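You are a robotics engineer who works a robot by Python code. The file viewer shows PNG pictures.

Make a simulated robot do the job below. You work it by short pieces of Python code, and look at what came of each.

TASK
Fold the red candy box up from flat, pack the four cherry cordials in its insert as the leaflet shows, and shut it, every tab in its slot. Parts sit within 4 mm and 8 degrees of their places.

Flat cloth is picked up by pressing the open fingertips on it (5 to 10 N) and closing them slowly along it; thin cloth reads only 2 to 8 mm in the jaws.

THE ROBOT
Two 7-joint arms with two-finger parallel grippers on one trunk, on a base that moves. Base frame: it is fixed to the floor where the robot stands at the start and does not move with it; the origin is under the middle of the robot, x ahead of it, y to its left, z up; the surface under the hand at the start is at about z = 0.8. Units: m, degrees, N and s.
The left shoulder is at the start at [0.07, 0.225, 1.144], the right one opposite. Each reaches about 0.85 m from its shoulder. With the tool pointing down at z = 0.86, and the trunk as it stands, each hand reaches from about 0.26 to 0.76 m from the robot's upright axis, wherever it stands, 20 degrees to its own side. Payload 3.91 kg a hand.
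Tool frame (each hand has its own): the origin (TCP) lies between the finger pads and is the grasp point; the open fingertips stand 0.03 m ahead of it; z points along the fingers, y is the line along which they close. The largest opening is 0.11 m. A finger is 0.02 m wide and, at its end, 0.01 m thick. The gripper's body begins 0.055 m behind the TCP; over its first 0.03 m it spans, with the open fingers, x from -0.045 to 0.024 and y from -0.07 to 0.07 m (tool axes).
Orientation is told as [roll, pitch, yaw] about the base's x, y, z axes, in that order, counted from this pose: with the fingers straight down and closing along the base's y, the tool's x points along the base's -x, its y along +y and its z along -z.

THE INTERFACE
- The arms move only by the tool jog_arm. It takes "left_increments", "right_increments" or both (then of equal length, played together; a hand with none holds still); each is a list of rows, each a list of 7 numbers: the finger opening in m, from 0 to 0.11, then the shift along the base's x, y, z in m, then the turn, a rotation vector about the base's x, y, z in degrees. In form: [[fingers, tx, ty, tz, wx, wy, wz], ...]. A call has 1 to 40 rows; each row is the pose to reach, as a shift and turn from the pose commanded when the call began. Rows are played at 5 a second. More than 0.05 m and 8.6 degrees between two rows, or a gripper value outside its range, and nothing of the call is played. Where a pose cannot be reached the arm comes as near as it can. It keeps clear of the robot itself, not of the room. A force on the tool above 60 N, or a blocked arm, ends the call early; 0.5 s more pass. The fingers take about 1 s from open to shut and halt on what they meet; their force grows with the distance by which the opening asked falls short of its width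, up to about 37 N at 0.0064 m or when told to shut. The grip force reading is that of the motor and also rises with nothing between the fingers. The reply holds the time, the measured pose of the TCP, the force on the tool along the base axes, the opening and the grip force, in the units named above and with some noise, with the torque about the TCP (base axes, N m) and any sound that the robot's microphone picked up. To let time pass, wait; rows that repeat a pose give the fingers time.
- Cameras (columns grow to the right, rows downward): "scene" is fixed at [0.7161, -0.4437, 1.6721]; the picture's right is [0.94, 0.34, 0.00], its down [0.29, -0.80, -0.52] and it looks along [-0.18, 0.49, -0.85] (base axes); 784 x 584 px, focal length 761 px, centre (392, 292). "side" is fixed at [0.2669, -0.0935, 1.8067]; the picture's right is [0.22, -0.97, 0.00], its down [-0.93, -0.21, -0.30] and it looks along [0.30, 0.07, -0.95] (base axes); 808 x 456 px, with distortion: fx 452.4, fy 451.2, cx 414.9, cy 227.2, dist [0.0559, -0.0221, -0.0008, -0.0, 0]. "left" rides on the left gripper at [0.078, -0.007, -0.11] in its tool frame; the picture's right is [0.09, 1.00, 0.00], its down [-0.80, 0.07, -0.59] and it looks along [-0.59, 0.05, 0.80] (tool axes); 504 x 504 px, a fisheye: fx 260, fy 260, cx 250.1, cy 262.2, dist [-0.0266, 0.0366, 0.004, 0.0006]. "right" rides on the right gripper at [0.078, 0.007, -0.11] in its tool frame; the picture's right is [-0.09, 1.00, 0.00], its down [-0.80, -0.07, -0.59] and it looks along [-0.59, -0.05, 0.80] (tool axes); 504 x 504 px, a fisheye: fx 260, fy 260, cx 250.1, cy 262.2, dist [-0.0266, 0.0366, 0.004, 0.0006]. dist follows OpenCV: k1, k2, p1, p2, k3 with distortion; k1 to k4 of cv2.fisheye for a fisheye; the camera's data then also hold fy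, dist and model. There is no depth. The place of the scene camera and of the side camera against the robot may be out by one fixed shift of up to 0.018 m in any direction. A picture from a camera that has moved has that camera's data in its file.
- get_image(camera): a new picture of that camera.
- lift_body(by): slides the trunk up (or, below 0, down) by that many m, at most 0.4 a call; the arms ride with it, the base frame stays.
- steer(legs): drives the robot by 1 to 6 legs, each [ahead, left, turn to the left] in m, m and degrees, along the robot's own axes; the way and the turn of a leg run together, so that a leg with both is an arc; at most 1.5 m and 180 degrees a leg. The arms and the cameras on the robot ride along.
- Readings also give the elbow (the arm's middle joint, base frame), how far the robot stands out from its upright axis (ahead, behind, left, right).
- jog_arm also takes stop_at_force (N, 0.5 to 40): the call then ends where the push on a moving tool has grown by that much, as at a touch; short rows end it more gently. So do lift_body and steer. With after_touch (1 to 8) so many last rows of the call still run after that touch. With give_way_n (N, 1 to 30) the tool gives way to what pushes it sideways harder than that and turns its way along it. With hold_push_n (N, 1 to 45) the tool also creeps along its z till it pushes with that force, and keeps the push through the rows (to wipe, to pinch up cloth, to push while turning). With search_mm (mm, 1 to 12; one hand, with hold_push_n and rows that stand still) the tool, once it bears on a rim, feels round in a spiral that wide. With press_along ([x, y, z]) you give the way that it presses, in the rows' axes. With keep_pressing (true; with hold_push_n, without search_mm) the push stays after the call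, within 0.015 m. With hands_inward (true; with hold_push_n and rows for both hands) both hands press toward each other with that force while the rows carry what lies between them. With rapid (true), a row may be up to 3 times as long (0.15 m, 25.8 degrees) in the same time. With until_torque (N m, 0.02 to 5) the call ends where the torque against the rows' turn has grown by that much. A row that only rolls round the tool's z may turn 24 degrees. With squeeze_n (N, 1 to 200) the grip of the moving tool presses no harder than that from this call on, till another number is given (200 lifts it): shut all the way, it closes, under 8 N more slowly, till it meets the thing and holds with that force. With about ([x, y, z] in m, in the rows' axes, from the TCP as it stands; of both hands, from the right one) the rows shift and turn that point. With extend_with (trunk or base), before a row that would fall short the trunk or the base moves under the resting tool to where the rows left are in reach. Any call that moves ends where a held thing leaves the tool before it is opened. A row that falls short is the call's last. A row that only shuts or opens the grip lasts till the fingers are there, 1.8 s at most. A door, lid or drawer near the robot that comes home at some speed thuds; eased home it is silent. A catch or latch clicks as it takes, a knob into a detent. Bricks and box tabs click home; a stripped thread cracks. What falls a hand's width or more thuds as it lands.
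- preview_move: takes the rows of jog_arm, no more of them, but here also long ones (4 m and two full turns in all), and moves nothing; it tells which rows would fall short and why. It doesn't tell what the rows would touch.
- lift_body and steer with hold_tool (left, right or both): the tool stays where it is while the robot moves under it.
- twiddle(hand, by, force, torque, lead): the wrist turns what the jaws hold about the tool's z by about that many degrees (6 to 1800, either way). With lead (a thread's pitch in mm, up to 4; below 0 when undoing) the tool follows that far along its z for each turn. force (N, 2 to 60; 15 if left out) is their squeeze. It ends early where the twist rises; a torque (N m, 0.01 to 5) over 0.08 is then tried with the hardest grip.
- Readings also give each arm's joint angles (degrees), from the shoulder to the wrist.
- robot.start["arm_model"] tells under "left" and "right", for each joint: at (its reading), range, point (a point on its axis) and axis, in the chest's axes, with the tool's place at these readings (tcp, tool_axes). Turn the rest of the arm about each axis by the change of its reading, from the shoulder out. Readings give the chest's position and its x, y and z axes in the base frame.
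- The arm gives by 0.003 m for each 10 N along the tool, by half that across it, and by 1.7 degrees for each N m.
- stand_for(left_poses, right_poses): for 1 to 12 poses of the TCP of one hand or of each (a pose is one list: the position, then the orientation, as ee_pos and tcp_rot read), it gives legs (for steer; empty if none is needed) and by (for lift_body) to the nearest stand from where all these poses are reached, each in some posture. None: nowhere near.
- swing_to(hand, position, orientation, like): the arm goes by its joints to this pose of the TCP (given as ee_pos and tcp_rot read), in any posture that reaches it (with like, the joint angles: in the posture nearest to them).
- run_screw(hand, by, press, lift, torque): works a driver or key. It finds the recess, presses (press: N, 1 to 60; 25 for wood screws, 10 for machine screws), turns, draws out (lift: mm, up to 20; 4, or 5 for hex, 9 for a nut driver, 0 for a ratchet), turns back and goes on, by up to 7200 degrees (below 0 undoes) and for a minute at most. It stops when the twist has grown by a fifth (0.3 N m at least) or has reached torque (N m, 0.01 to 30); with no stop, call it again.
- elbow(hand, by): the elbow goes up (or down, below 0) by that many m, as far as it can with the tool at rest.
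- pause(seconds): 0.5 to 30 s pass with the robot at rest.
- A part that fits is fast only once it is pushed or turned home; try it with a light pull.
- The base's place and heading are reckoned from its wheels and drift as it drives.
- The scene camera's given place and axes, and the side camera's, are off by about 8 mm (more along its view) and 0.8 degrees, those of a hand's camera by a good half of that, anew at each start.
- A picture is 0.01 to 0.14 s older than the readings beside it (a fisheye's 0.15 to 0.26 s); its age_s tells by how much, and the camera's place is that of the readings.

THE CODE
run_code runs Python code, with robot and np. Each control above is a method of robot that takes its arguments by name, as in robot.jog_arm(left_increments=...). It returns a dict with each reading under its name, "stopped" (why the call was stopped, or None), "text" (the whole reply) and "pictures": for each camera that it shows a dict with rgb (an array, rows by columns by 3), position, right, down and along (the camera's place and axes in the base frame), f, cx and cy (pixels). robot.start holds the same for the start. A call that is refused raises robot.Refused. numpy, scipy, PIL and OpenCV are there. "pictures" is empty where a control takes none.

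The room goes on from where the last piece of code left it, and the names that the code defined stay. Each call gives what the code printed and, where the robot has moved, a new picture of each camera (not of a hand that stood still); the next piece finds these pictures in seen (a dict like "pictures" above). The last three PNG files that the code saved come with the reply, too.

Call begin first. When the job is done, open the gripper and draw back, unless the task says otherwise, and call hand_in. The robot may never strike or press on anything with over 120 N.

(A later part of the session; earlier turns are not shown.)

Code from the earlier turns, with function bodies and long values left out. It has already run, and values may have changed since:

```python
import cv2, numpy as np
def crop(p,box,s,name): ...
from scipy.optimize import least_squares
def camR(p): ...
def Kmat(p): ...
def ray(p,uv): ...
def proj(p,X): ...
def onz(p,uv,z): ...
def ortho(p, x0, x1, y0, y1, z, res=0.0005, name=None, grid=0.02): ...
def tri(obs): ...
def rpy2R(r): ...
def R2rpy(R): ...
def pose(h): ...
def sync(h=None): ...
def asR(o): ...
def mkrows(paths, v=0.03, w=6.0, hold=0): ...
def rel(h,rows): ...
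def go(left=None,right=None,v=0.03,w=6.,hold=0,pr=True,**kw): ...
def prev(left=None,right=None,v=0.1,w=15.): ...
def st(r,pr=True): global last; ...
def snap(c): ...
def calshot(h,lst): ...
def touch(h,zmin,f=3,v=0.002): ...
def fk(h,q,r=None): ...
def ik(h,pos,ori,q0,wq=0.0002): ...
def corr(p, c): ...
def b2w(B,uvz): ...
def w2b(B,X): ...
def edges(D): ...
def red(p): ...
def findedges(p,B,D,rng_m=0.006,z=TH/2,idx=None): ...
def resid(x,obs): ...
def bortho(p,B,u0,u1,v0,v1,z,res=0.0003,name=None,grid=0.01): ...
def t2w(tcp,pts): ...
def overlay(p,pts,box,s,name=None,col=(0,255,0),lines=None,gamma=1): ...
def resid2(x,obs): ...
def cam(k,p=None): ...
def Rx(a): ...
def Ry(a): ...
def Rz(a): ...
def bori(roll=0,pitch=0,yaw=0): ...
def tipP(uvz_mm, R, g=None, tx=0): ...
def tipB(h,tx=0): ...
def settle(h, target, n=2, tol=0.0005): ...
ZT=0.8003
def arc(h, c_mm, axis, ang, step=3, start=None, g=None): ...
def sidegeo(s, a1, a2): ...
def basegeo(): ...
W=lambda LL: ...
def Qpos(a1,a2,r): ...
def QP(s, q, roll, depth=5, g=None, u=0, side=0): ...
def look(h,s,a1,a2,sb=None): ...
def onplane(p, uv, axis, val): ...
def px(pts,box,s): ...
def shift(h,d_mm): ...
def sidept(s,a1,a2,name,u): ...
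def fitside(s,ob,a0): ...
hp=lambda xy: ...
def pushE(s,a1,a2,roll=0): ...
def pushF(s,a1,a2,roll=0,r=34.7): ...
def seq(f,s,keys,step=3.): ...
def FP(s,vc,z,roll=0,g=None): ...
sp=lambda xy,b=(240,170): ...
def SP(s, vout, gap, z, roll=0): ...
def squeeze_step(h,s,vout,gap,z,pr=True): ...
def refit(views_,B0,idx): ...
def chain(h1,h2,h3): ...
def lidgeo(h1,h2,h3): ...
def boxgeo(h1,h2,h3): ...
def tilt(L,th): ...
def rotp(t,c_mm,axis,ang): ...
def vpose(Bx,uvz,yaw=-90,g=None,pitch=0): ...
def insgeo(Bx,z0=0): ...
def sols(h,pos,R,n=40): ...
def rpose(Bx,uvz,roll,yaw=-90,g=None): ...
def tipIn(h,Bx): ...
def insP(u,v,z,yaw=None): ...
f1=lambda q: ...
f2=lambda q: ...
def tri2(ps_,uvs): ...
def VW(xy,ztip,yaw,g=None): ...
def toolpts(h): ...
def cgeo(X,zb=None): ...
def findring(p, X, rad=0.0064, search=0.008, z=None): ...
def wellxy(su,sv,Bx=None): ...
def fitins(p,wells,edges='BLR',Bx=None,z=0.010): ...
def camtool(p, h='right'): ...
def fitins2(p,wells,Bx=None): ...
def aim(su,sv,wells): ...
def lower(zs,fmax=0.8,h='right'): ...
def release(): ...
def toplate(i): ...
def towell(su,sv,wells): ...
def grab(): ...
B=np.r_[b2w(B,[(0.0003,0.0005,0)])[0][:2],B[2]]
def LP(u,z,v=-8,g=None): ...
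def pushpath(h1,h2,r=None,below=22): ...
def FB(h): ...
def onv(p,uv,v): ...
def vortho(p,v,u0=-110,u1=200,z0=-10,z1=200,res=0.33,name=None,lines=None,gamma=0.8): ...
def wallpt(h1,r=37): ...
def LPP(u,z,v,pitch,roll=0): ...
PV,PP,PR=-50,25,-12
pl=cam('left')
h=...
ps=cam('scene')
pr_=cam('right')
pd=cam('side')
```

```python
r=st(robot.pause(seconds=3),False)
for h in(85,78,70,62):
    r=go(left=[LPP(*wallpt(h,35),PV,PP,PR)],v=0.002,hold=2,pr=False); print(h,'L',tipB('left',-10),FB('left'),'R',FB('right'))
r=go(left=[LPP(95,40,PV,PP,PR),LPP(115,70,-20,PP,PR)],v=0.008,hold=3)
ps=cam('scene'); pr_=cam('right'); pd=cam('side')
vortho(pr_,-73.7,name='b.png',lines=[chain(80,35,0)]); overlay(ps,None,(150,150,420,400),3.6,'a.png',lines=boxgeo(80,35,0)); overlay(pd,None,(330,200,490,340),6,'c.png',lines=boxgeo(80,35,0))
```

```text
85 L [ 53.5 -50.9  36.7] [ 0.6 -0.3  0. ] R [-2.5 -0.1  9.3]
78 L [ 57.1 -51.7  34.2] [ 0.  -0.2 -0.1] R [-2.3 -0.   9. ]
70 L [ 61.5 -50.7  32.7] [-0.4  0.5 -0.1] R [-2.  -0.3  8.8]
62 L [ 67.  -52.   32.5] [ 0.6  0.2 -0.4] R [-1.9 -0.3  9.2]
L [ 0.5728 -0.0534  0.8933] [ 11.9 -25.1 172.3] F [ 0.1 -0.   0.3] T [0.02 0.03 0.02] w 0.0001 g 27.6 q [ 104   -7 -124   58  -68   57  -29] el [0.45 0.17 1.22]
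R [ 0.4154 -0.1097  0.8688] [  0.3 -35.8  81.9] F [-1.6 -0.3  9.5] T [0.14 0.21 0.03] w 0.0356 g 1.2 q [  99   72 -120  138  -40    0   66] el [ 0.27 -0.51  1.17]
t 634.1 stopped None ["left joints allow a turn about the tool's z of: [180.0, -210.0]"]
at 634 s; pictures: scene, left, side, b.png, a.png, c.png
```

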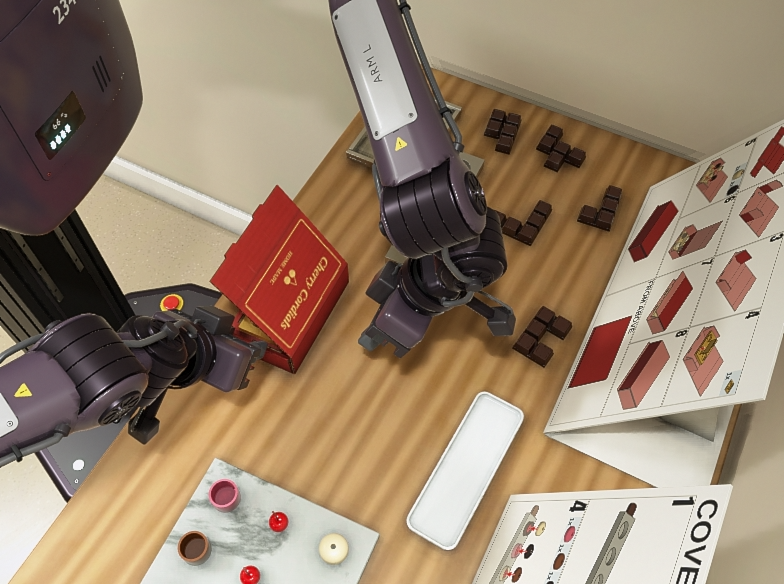

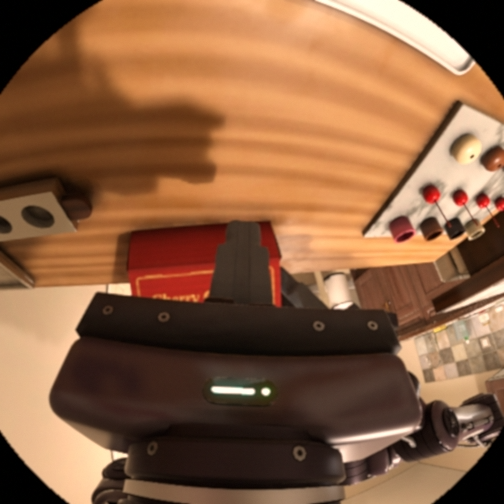

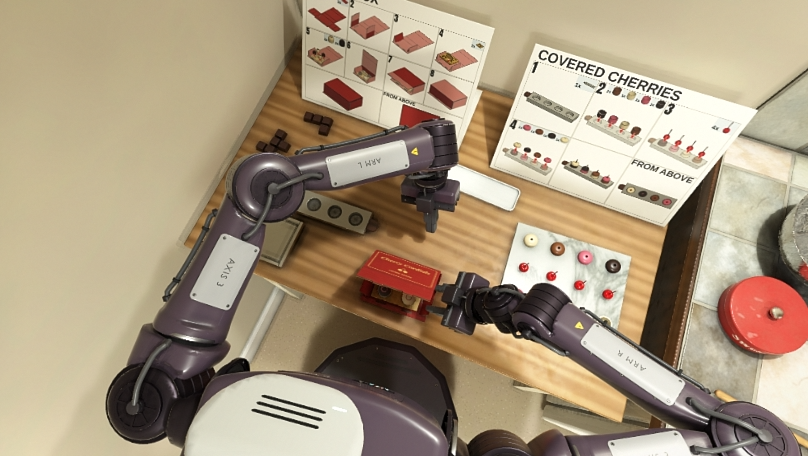

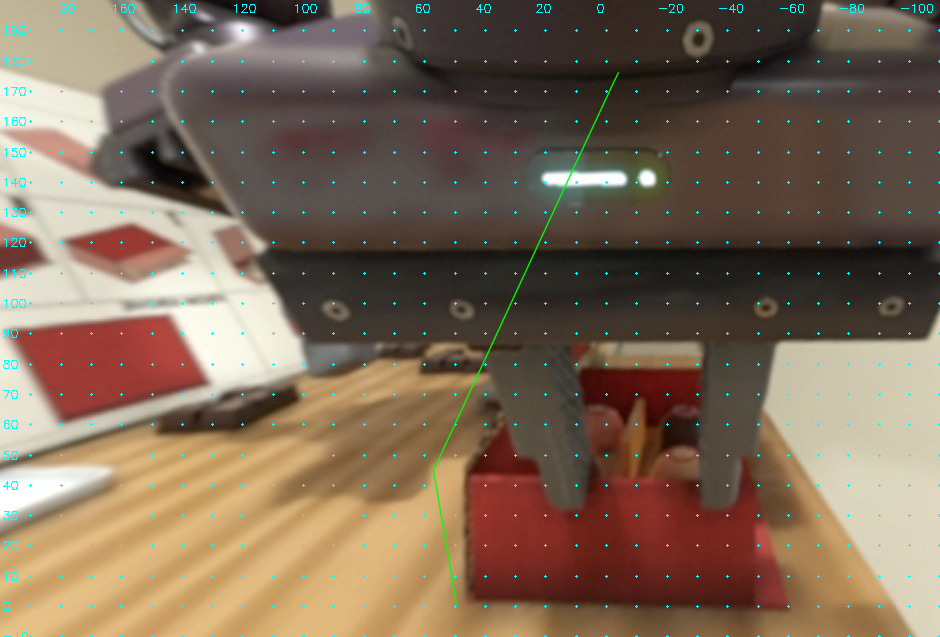

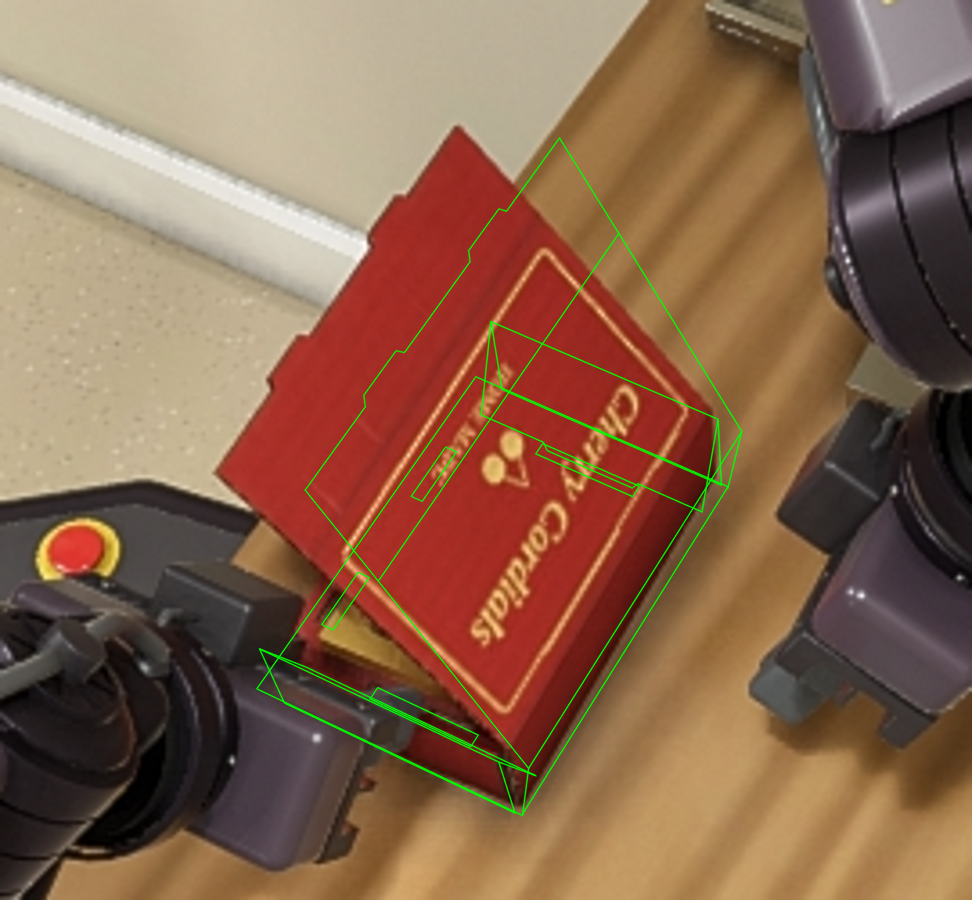

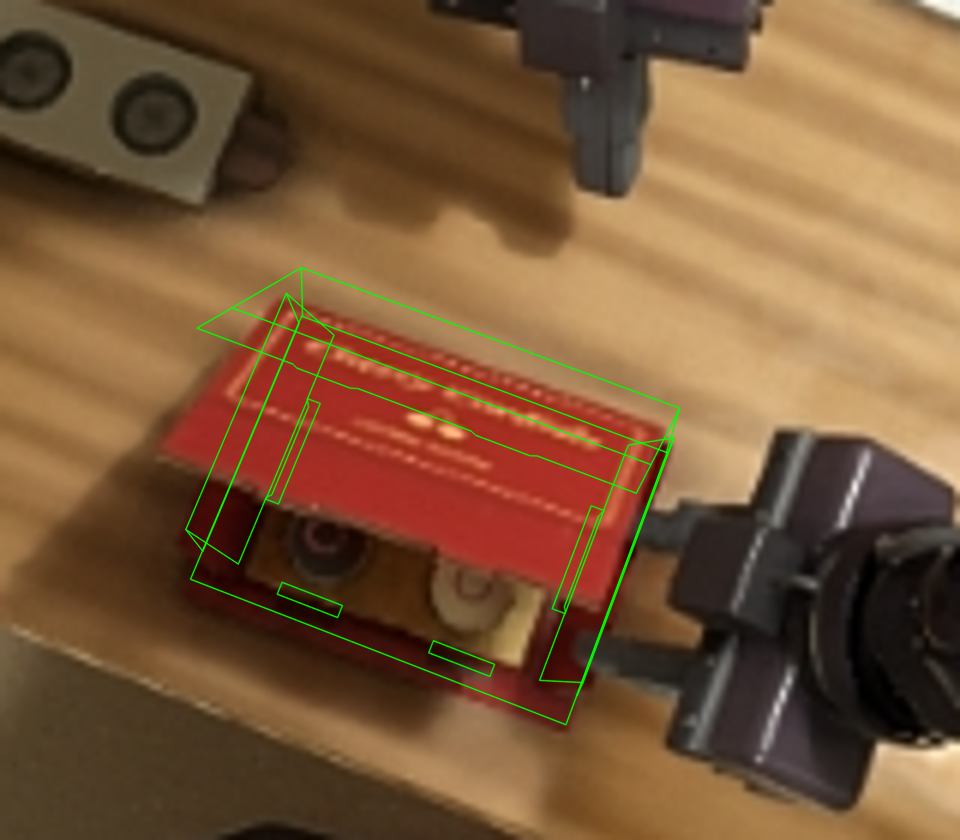

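```python
for dz in(1.5,1.5,1.5,3):
    r=go(right=[shift('right',(0,-0.3,dz))],hold=2,pr=False); print(tipB('right'),FB('right'),r['right_torque'])
ps=cam('scene'); pr_=cam('right'); pd=cam('side')
vortho(pr_,-73.7,-80,100,-10,90,0.18,name='b.png',lines=[chain(90,35,0)]); overlay(ps,None,(150,150,420,400),3.6,'a.png',lines=boxgeo(90,35,0)); overlay(pd,None,(330,200,490,340),6,'c.png',lines=boxgeo(90,35,0))
```

```text
[-11.9 -76.7  43.8] [-0.1  0.1  3.8] [0.07, 0.11, -0.04]
[-11.7 -76.5  44. ] [-1.  -0.2  1.9] [0.06, 0.11, 0.02]
[-11.4 -79.   44.5] [ 0.   0.2 -0.4] [-0.01, 0.0, 0.0]
[-11.3 -78.2  48.2] [-0.1 -0.2  0.2] [-0.02, 0.0, 0.01]
at 637 s; pictures: scene, right, side, b.png, a.png, c.png
```

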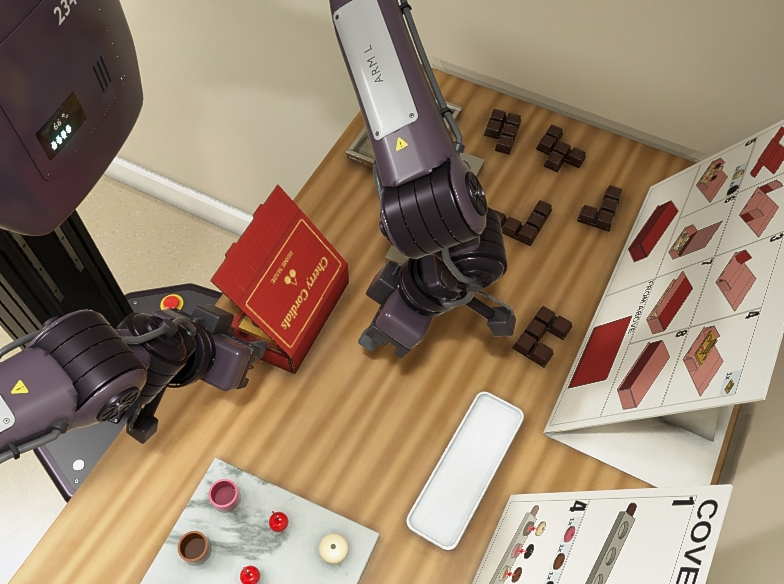

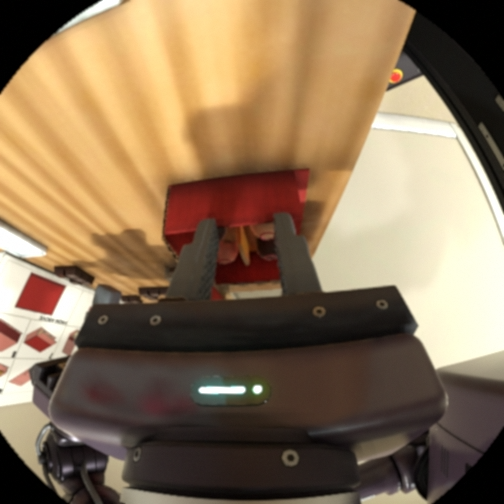

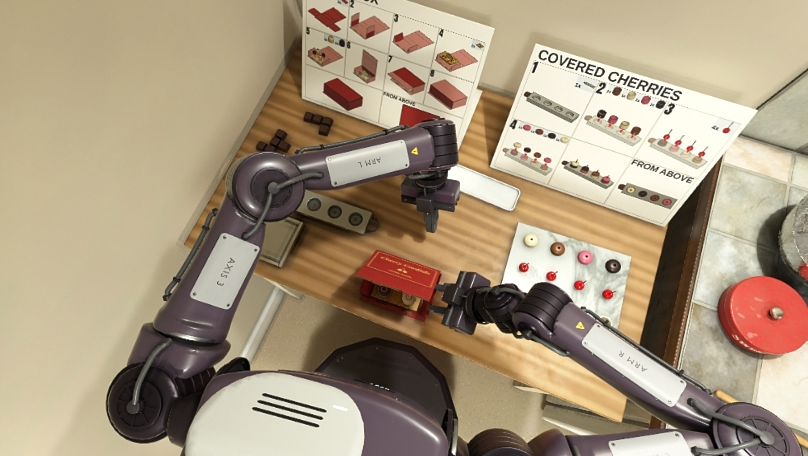

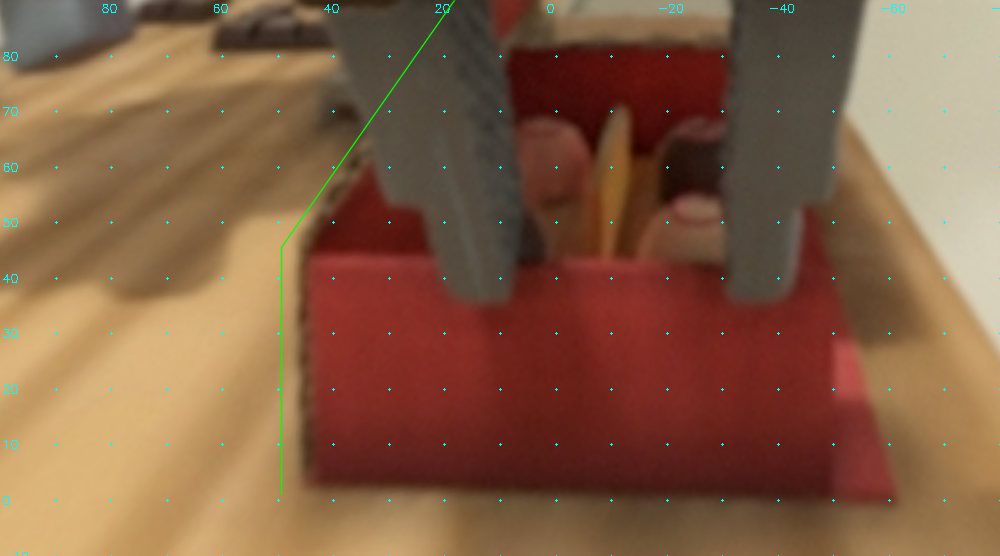

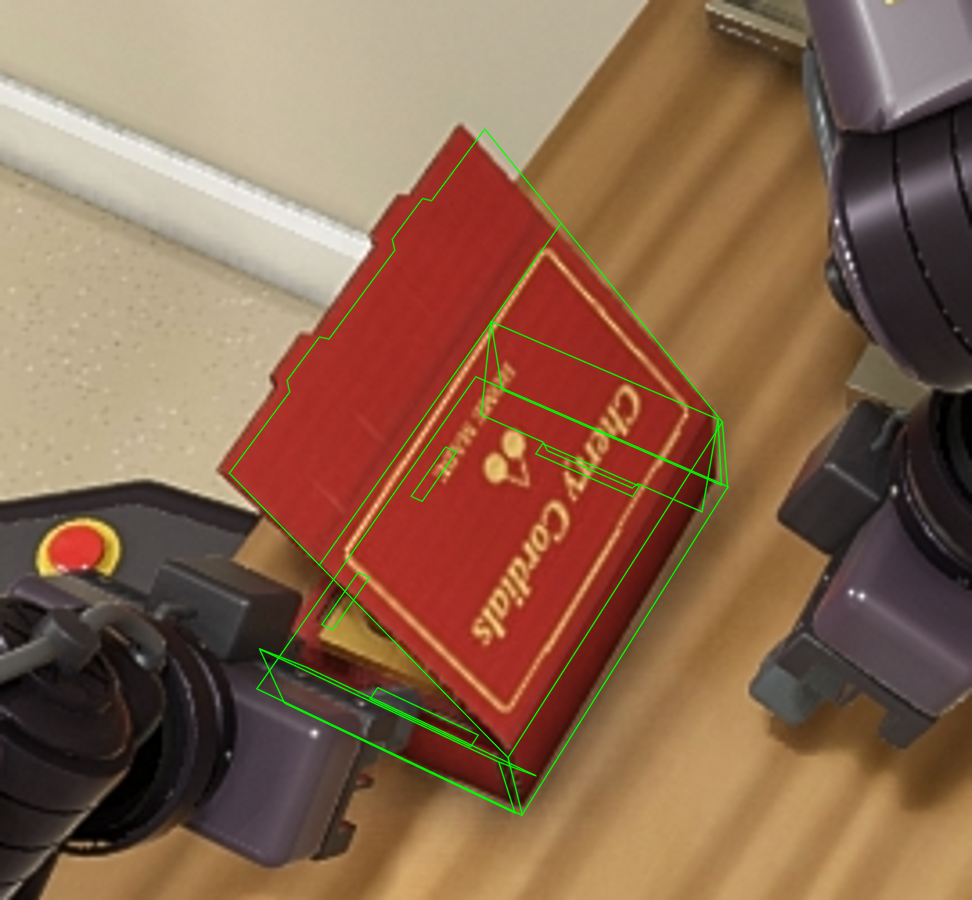

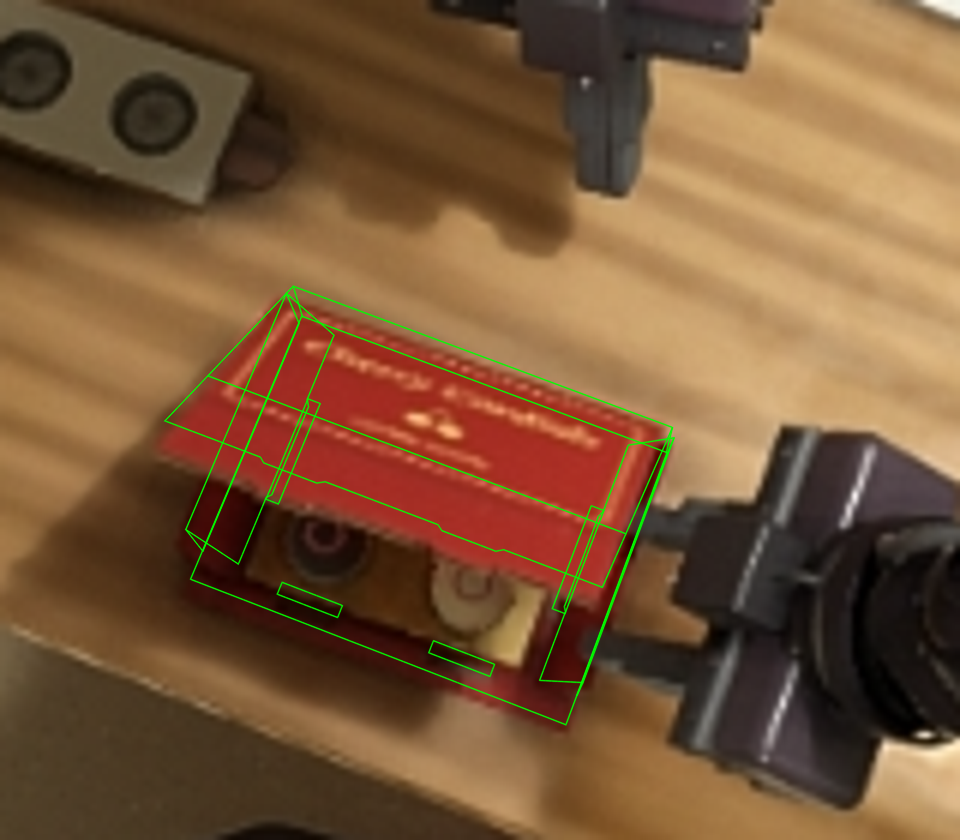

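```python
def modelpt(name,h):
    P1,P2,P3,E,T=chain(*h); s=1 if name[-1]=='L' else -1
    q={'P1':P1,'P2':P2,'P3':P3,'E':E,'F':np.array([-58,1.]),'WF':np.array([-46.8,0.5]),'WB':np.array([46.8,0.5])}[name[:-1]]
    w=75 if name[0]=='W' else 73.7
    return np.array([q[0],s*w,q[1]])/1000
def fitbox(obs,h0,free=(0,1)):
    def un(x):
        h=np.array(h0,float); h[list(free)]=x[3:]; return np.array([x[0],x[1],x[2]]),h
    def f(x):
        Bx,h=un(x); return np.concatenate([(proj(p,b2w(Bx,[modelpt(n,h)]))[0]-uv) for p,n,uv in obs])
    s=least_squares(f,np.r_[B,np.array(h0,float)[list(free)]],x_scale=np.r_[0.001,0.001,1,np.ones(len(free))])
    print('res',np.round(s.fun,1)); return un(s.x)
S=lambda q:px(q,(150,150),3.6); D=lambda q:px(q,(330,200),6)
V=lambda u,z:proj(pr_,b2w(B,[(u/1000,-0.0737,z/1000)]))[0]
obs=[(ps,'ER',S((218,470))),(ps,'EL',S((461,124))),(ps,'P1R',S((516,807))),(pd,'EL',D((158,453))),(pd,'ER',D((597,610))),(pd,'P2L',D((291,301))),(pd,'P2R',D((667,441))),(pd,'FR',D((566,728))),
     (pr_,'FR',V(-61,0.8)),(pr_,'WFR',V(-50,0.6)),(pr_,'WBR',V(43,2.8))]
Bn,hn=fitbox(obs,(90,35,0)); print(Bn,hn,w2b(B,np.r_[Bn[:2],ZT])*1000)
B=Bn
overlay(ps,None,(150,150,420,400),3.6,'a.png',lines=boxgeo(*hn)); overlay(pd,None,(330,200,490,340),6,'c.png',lines=boxgeo(*hn)); overlay(pr_,None,(130,130,370,300),4,'b.png',lines=boxgeo(*hn));
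```

```text
res [-1.1 -0.3  0.1 -0.3  0.4 -0.1 -0.8 -0.8 -0.5 -0.7 -1.6 -0.5 -0.5 -1.6 -0.6  0.7  0.1  0.  -0.2 -1.2 -0.4 -1.7]
[ 0.4346 -0.0186 -6.5044] [89.4847 37.212   0.    ] [[-4.6071  0.9901  0.    ]]
at 637 s; pictures: a.png, c.png, b.png
```

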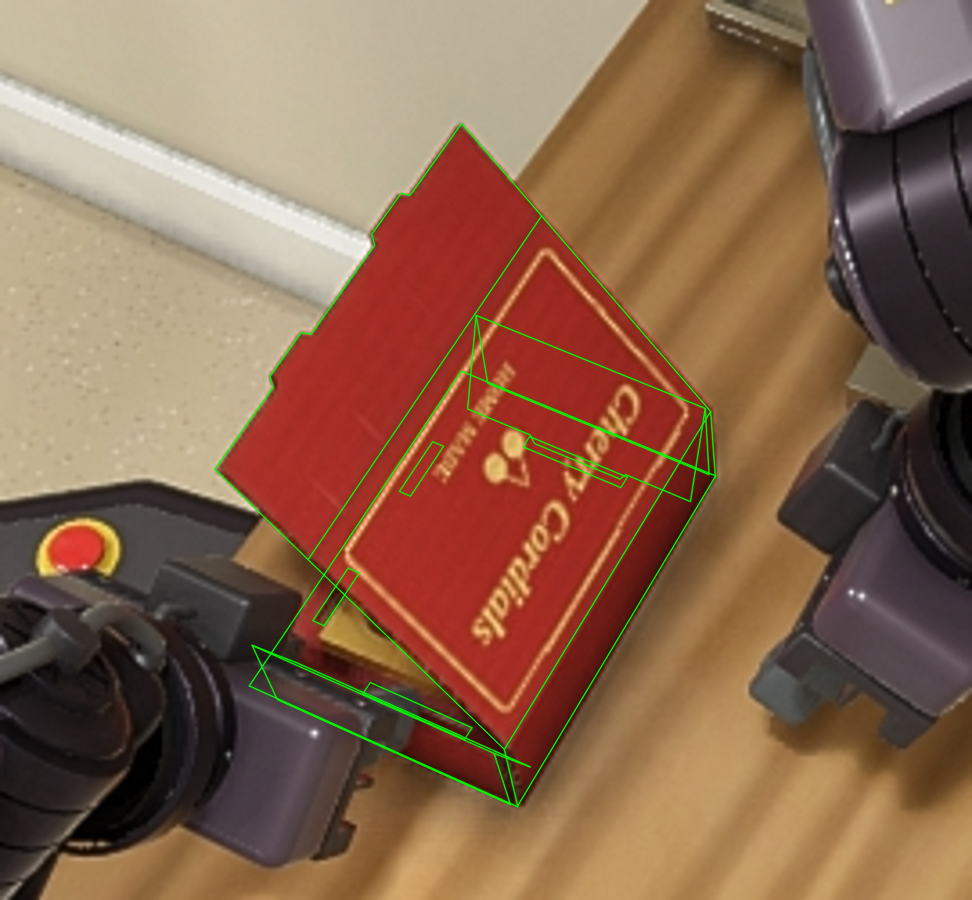

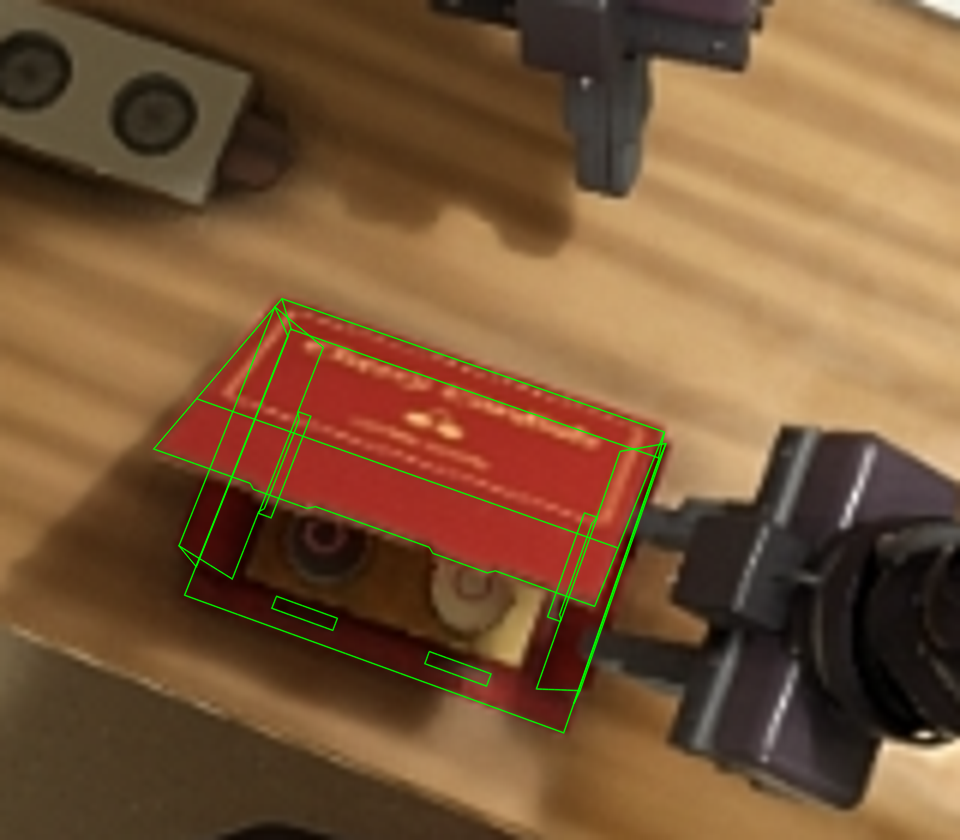

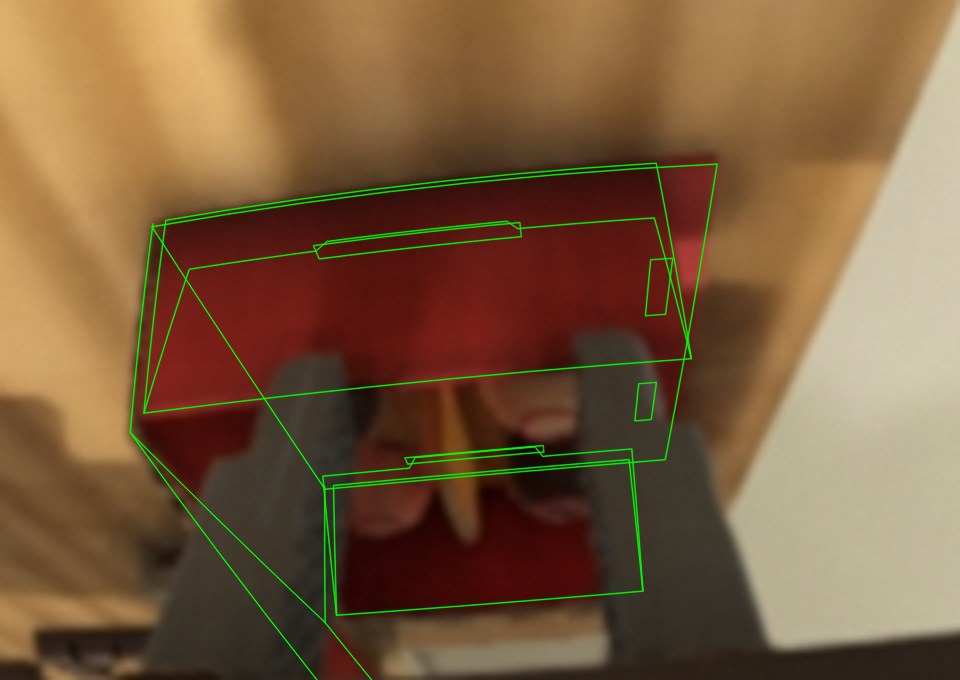

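```python
for q in[(321,533),(473,577)]: print(np.round(w2b(B,onz(pd,D(q),ZT+0.0313))*1000,1))
pathR=[QP(-1,[95,70],-35,0,g=0.035,u=-10),QP(-1,[125,85],-35,0,g=0.035,u=75)]
pathL=[LPP(130,130,0,10,-5),vpose(B,(150,185,190),yaw=-180) if False else vpose(B,(150,15,185),yaw=-90)]
prev(left=pathL,right=pathR)
r=go(left=pathL,right=pathR,v=0.012,w=6,hold=1)
r=st(robot.steer(legs=[[-0.09,0,0]])); print(r['robot x, y, heading'])
r=st(robot.pause(seconds=0.5),False); sync()
print(tipB('left'),tipB('right'))
ps=cam('scene'); pr_=cam('right'); pl=cam('left')
overlay(pr_,None,(80,100,420,320),3,'b.png',lines=boxgeo(*hn)); overlay(pl,None,(80,100,420,320),3,'a.png',lines=boxgeo(*hn));
```

```text
[[-23.9  30.9  31.3]]
[[-20.4 -26.1  31.3]]
every row is in reach
L [ 0.5846 -0.0221  1.0155] [ -0.1   0.2 -96.5] F [0.9 0.7 0.4] T [-0.01  0.01  0.01] w 0.0001 g 27.0 q [ 125    2 -117   83  -70   38   72] el [0.41 0.22 1.33]
R [ 0.4928 -0.1683  0.91  ] [  0.1 -34.9  83.7] F [-0.2 -0.3 -0.5] T [0.   0.03 0.  ] w 0.0352 g 0.1 q [ 105   74 -113  125  -50   17   60] el [ 0.26 -0.51  1.18]
t 641.9 stopped None ["left joints allow a turn about the tool's z of: [270.0, -100.0]", "right joints allow a turn about the tool's z of: [110.0, -230.0]"]
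L [ 0.4944 -0.021   1.0145] [  0.1   0.2 -96.3] F [-0.3  0.1 -0.7] T [ 0.05  0.02 -0.03] w 0.0001 g 27.6 q [ 125    2 -116   83  -70   38   72] el [0.32 0.22 1.33]
R [ 0.4016 -0.1678  0.9111] [  0.1 -34.9  83.8] F [-0.5 -0.5  0.3] T [-0.01  0.   -0.01] w 0.0352 g 0.0 q [ 105   74 -113  125  -50   17   60] el [ 0.17 -0.51  1.18]
t 643.6 stopped None []
[-0.0034, -0.0021, 0.1]
[ 59.4   4.4 184.6] [ -16.5 -134.8   86.4]
at 644 s; pictures: scene, right, left, side, b.png, a.png
```

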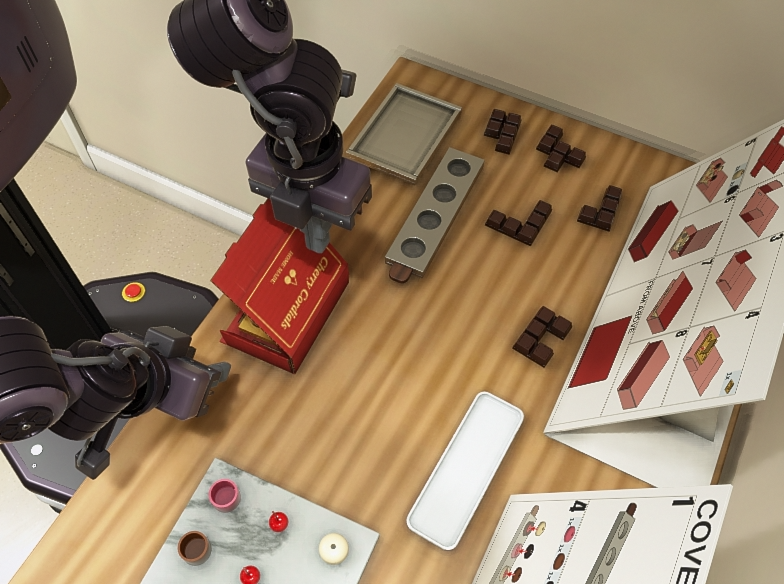

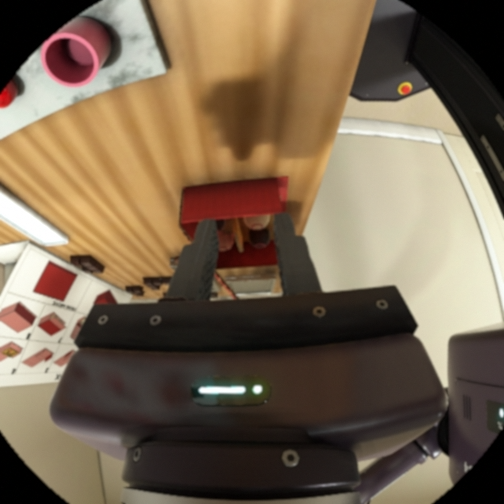

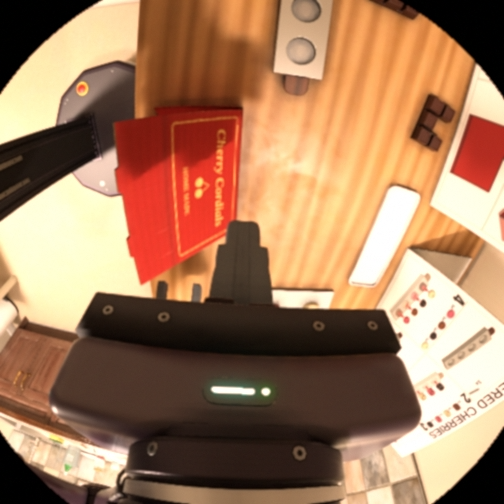

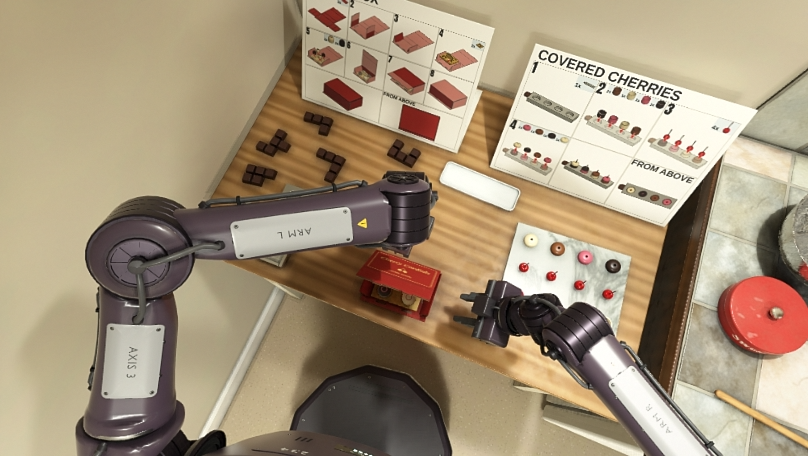

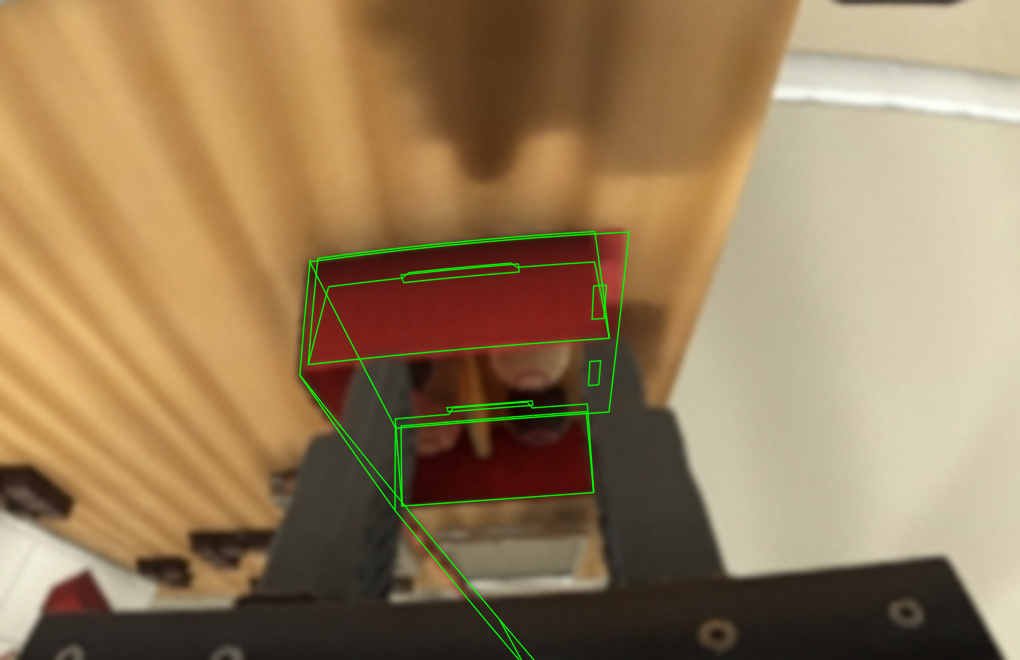

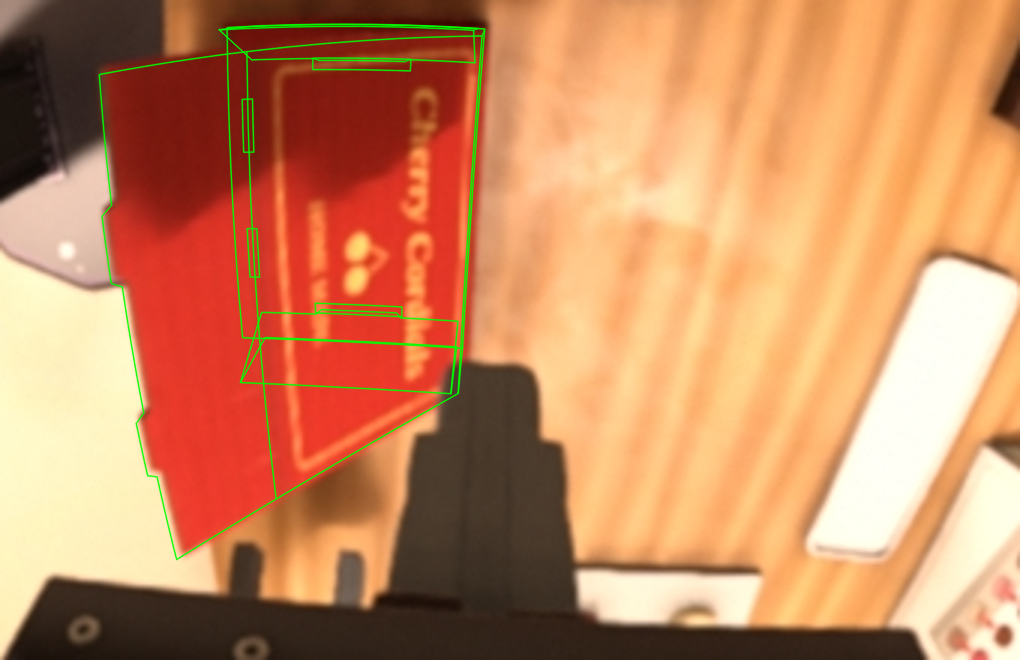

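```python
def avgpic(c,n=6):
    ps_=[]
    for i in range(n):
        if i: robot.pause(seconds=0.5)
        ps_.append(cam(c))
    q=dict(ps_[-1]); q['rgb']=np.mean([p['rgb'].astype(float) for p in ps_],0).round().astype(np.uint8); return q
pd=avgpic('side',4); ps=cam('scene')
overlay(pd,None,(355,270,440,325),12,'a.png',gamma=0.55)
overlay(pd,None,(355,270,440,325),12,'b.png',gamma=0.55,lines=insgeo(B,0.002)+W(basegeo()))
overlay(ps,None,(210,290,310,380),10,'c.png',gamma=0.55,lines=insgeo(B,0.002)+W(basegeo()))
for su,sv in[(-1,1),(-1,-1)]:
    X,s=findring(pd,wellxy(su,sv),z=ZT+0.0313,search=0.006); print(np.round(w2b(B,X)[0]*1000,1),s)
```

```text
[-24.9  29.4  31.3] 0.08936178684234619
[-30.  -34.   31.3] 0.11220257729291916
at 646 s; pictures: scene, side, a.png, b.png, c.png
```

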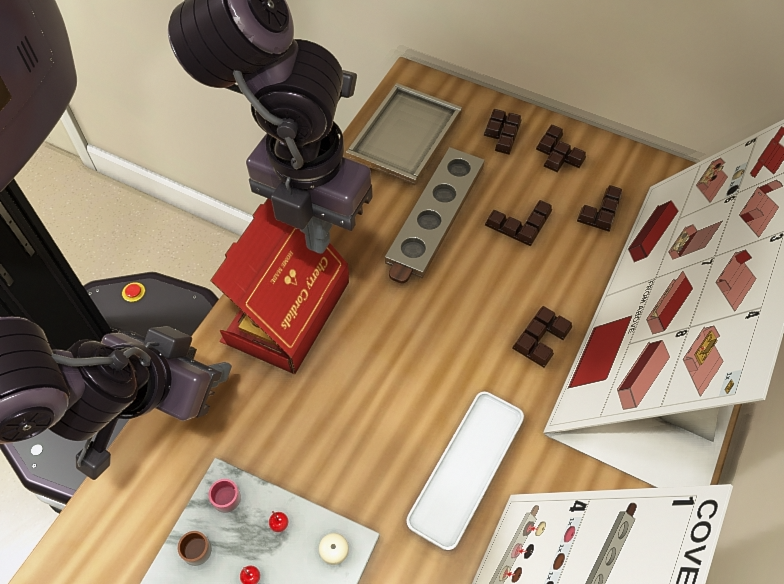

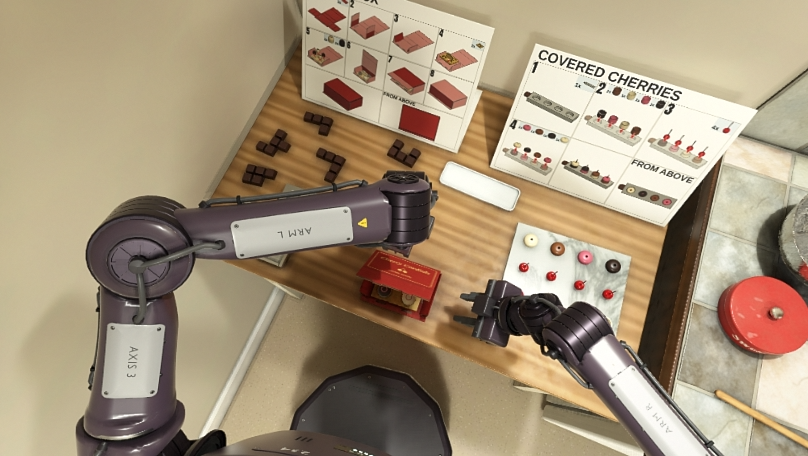

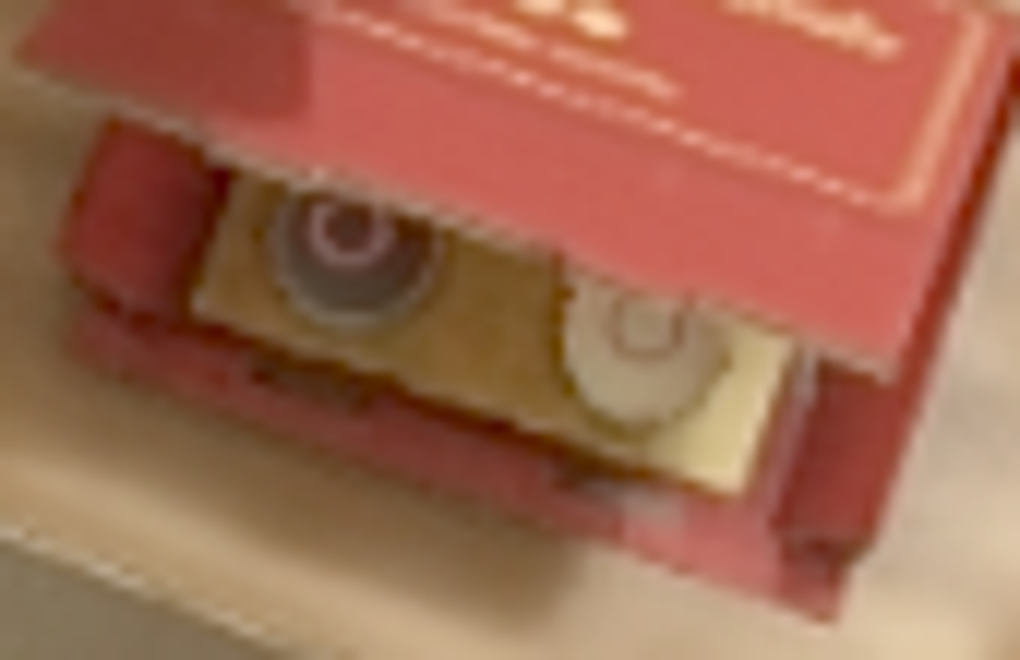

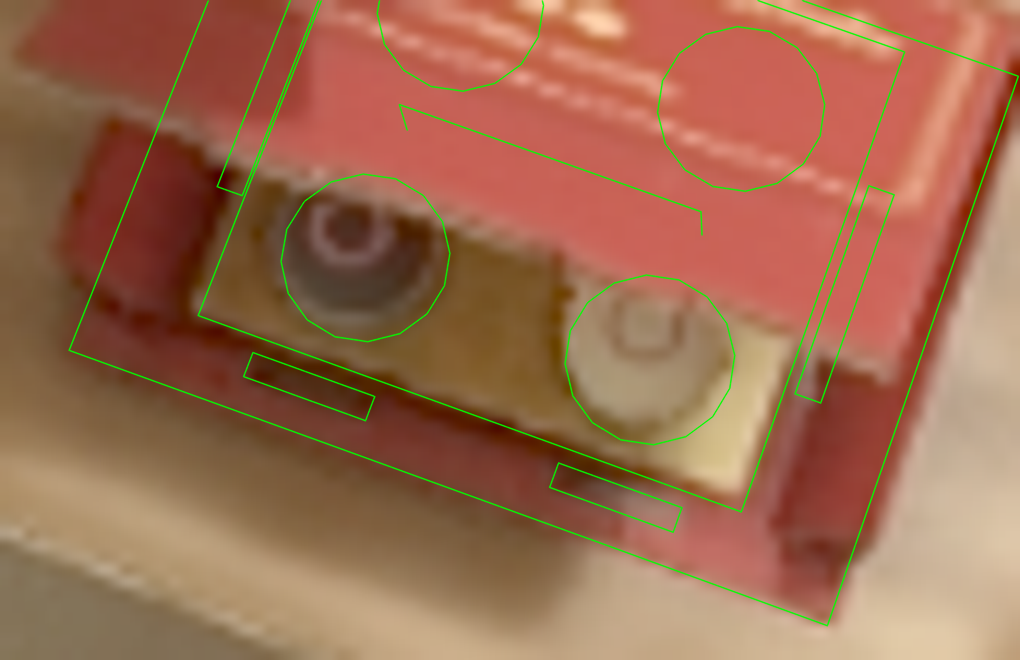

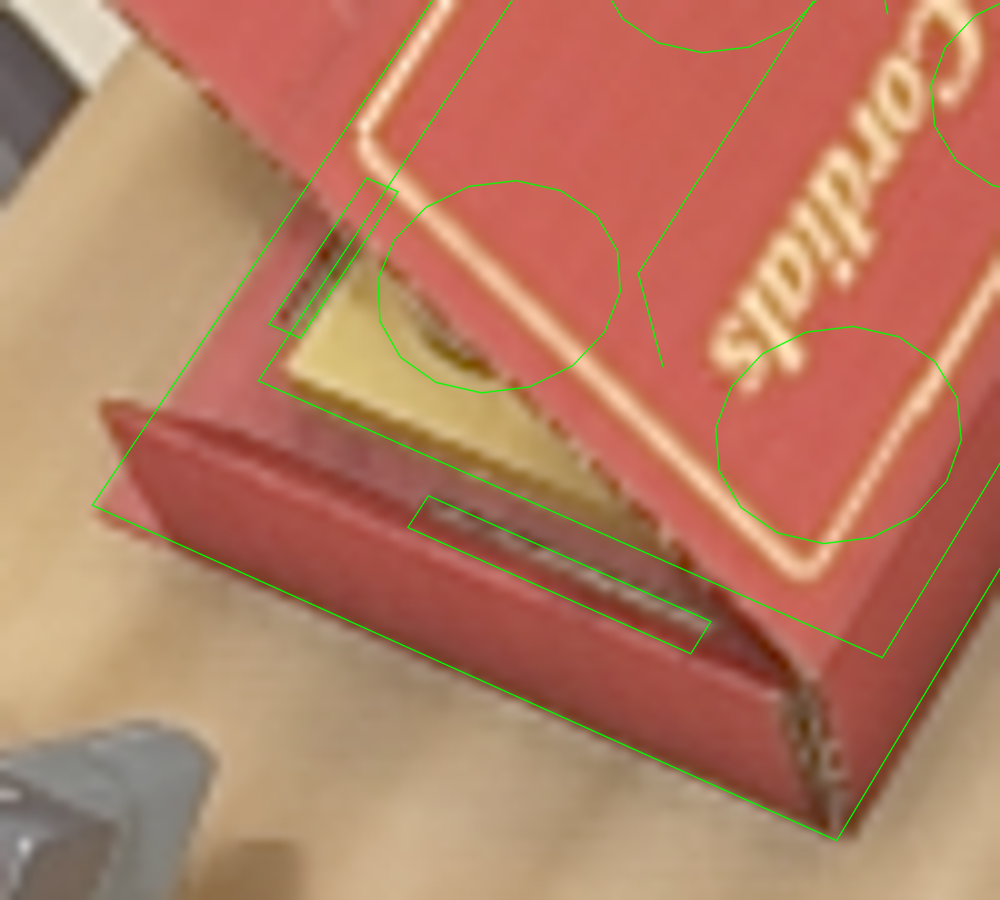

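```python
path=[vpose(B,(40,0,205)),vpose(B,(-125,-30,205)),vpose(B,(-128,-35,20))]
prev(left=path)
for w_ in path:
    r=go(left=[w_],v=0.02,pr=False); print(np.round(r['left_elbow'],3),r['left_joint angles'],tipB('left'))
    if r['left_elbow'][1]>0.405: break
r=st(robot.pause(seconds=0.5))
pl=avgpic('left',3)
overlay(pl,None,(270,80,480,330),4,'a.png',gamma=0.6)
overlay(pl,None,(270,80,480,330),4,'b.png',gamma=0.6,lines=insgeo(B,0.002)+boxgeo(*hn));
```

```text
every row is in reach
[0.304 0.226 1.343] [129.0, 3.6, -114.9, 86.7, -70.5, 39.8, 75.0] [ 41.9   0.8 206.5]
[0.298 0.262 1.351] [129.5, 10.1, -95.8, 118.1, -71.3, 34.4, 105.3] [-124.3  -29.9  204.7]
[0.35  0.206 1.256] [110.7, -0.3, -115.1, 116.1, -58.9, 8.0, 107.5] [-127.2  -35.2   19.5]
L [ 0.304  -0.0386  0.8515] [  0.1   0.2 -96.3] F [0.1 0.2 0.3] T [-0.03  0.   -0.04] w 0.0001 g 27.0 q [ 111    0 -115  116  -59    8  107] el [0.35 0.21 1.26]
R [ 0.4014 -0.1676  0.9111] [  0.1 -34.9  83.8] F [ 0.4 -0.1  0. ] T [-0.02 -0.01  0.02] w 0.0352 g 0.0 q [ 105   74 -113  125  -51   17   61] el [ 0.17 -0.51  1.18]
t 651.9 stopped None []
at 653 s; pictures: scene, left, side, a.png, b.png
```

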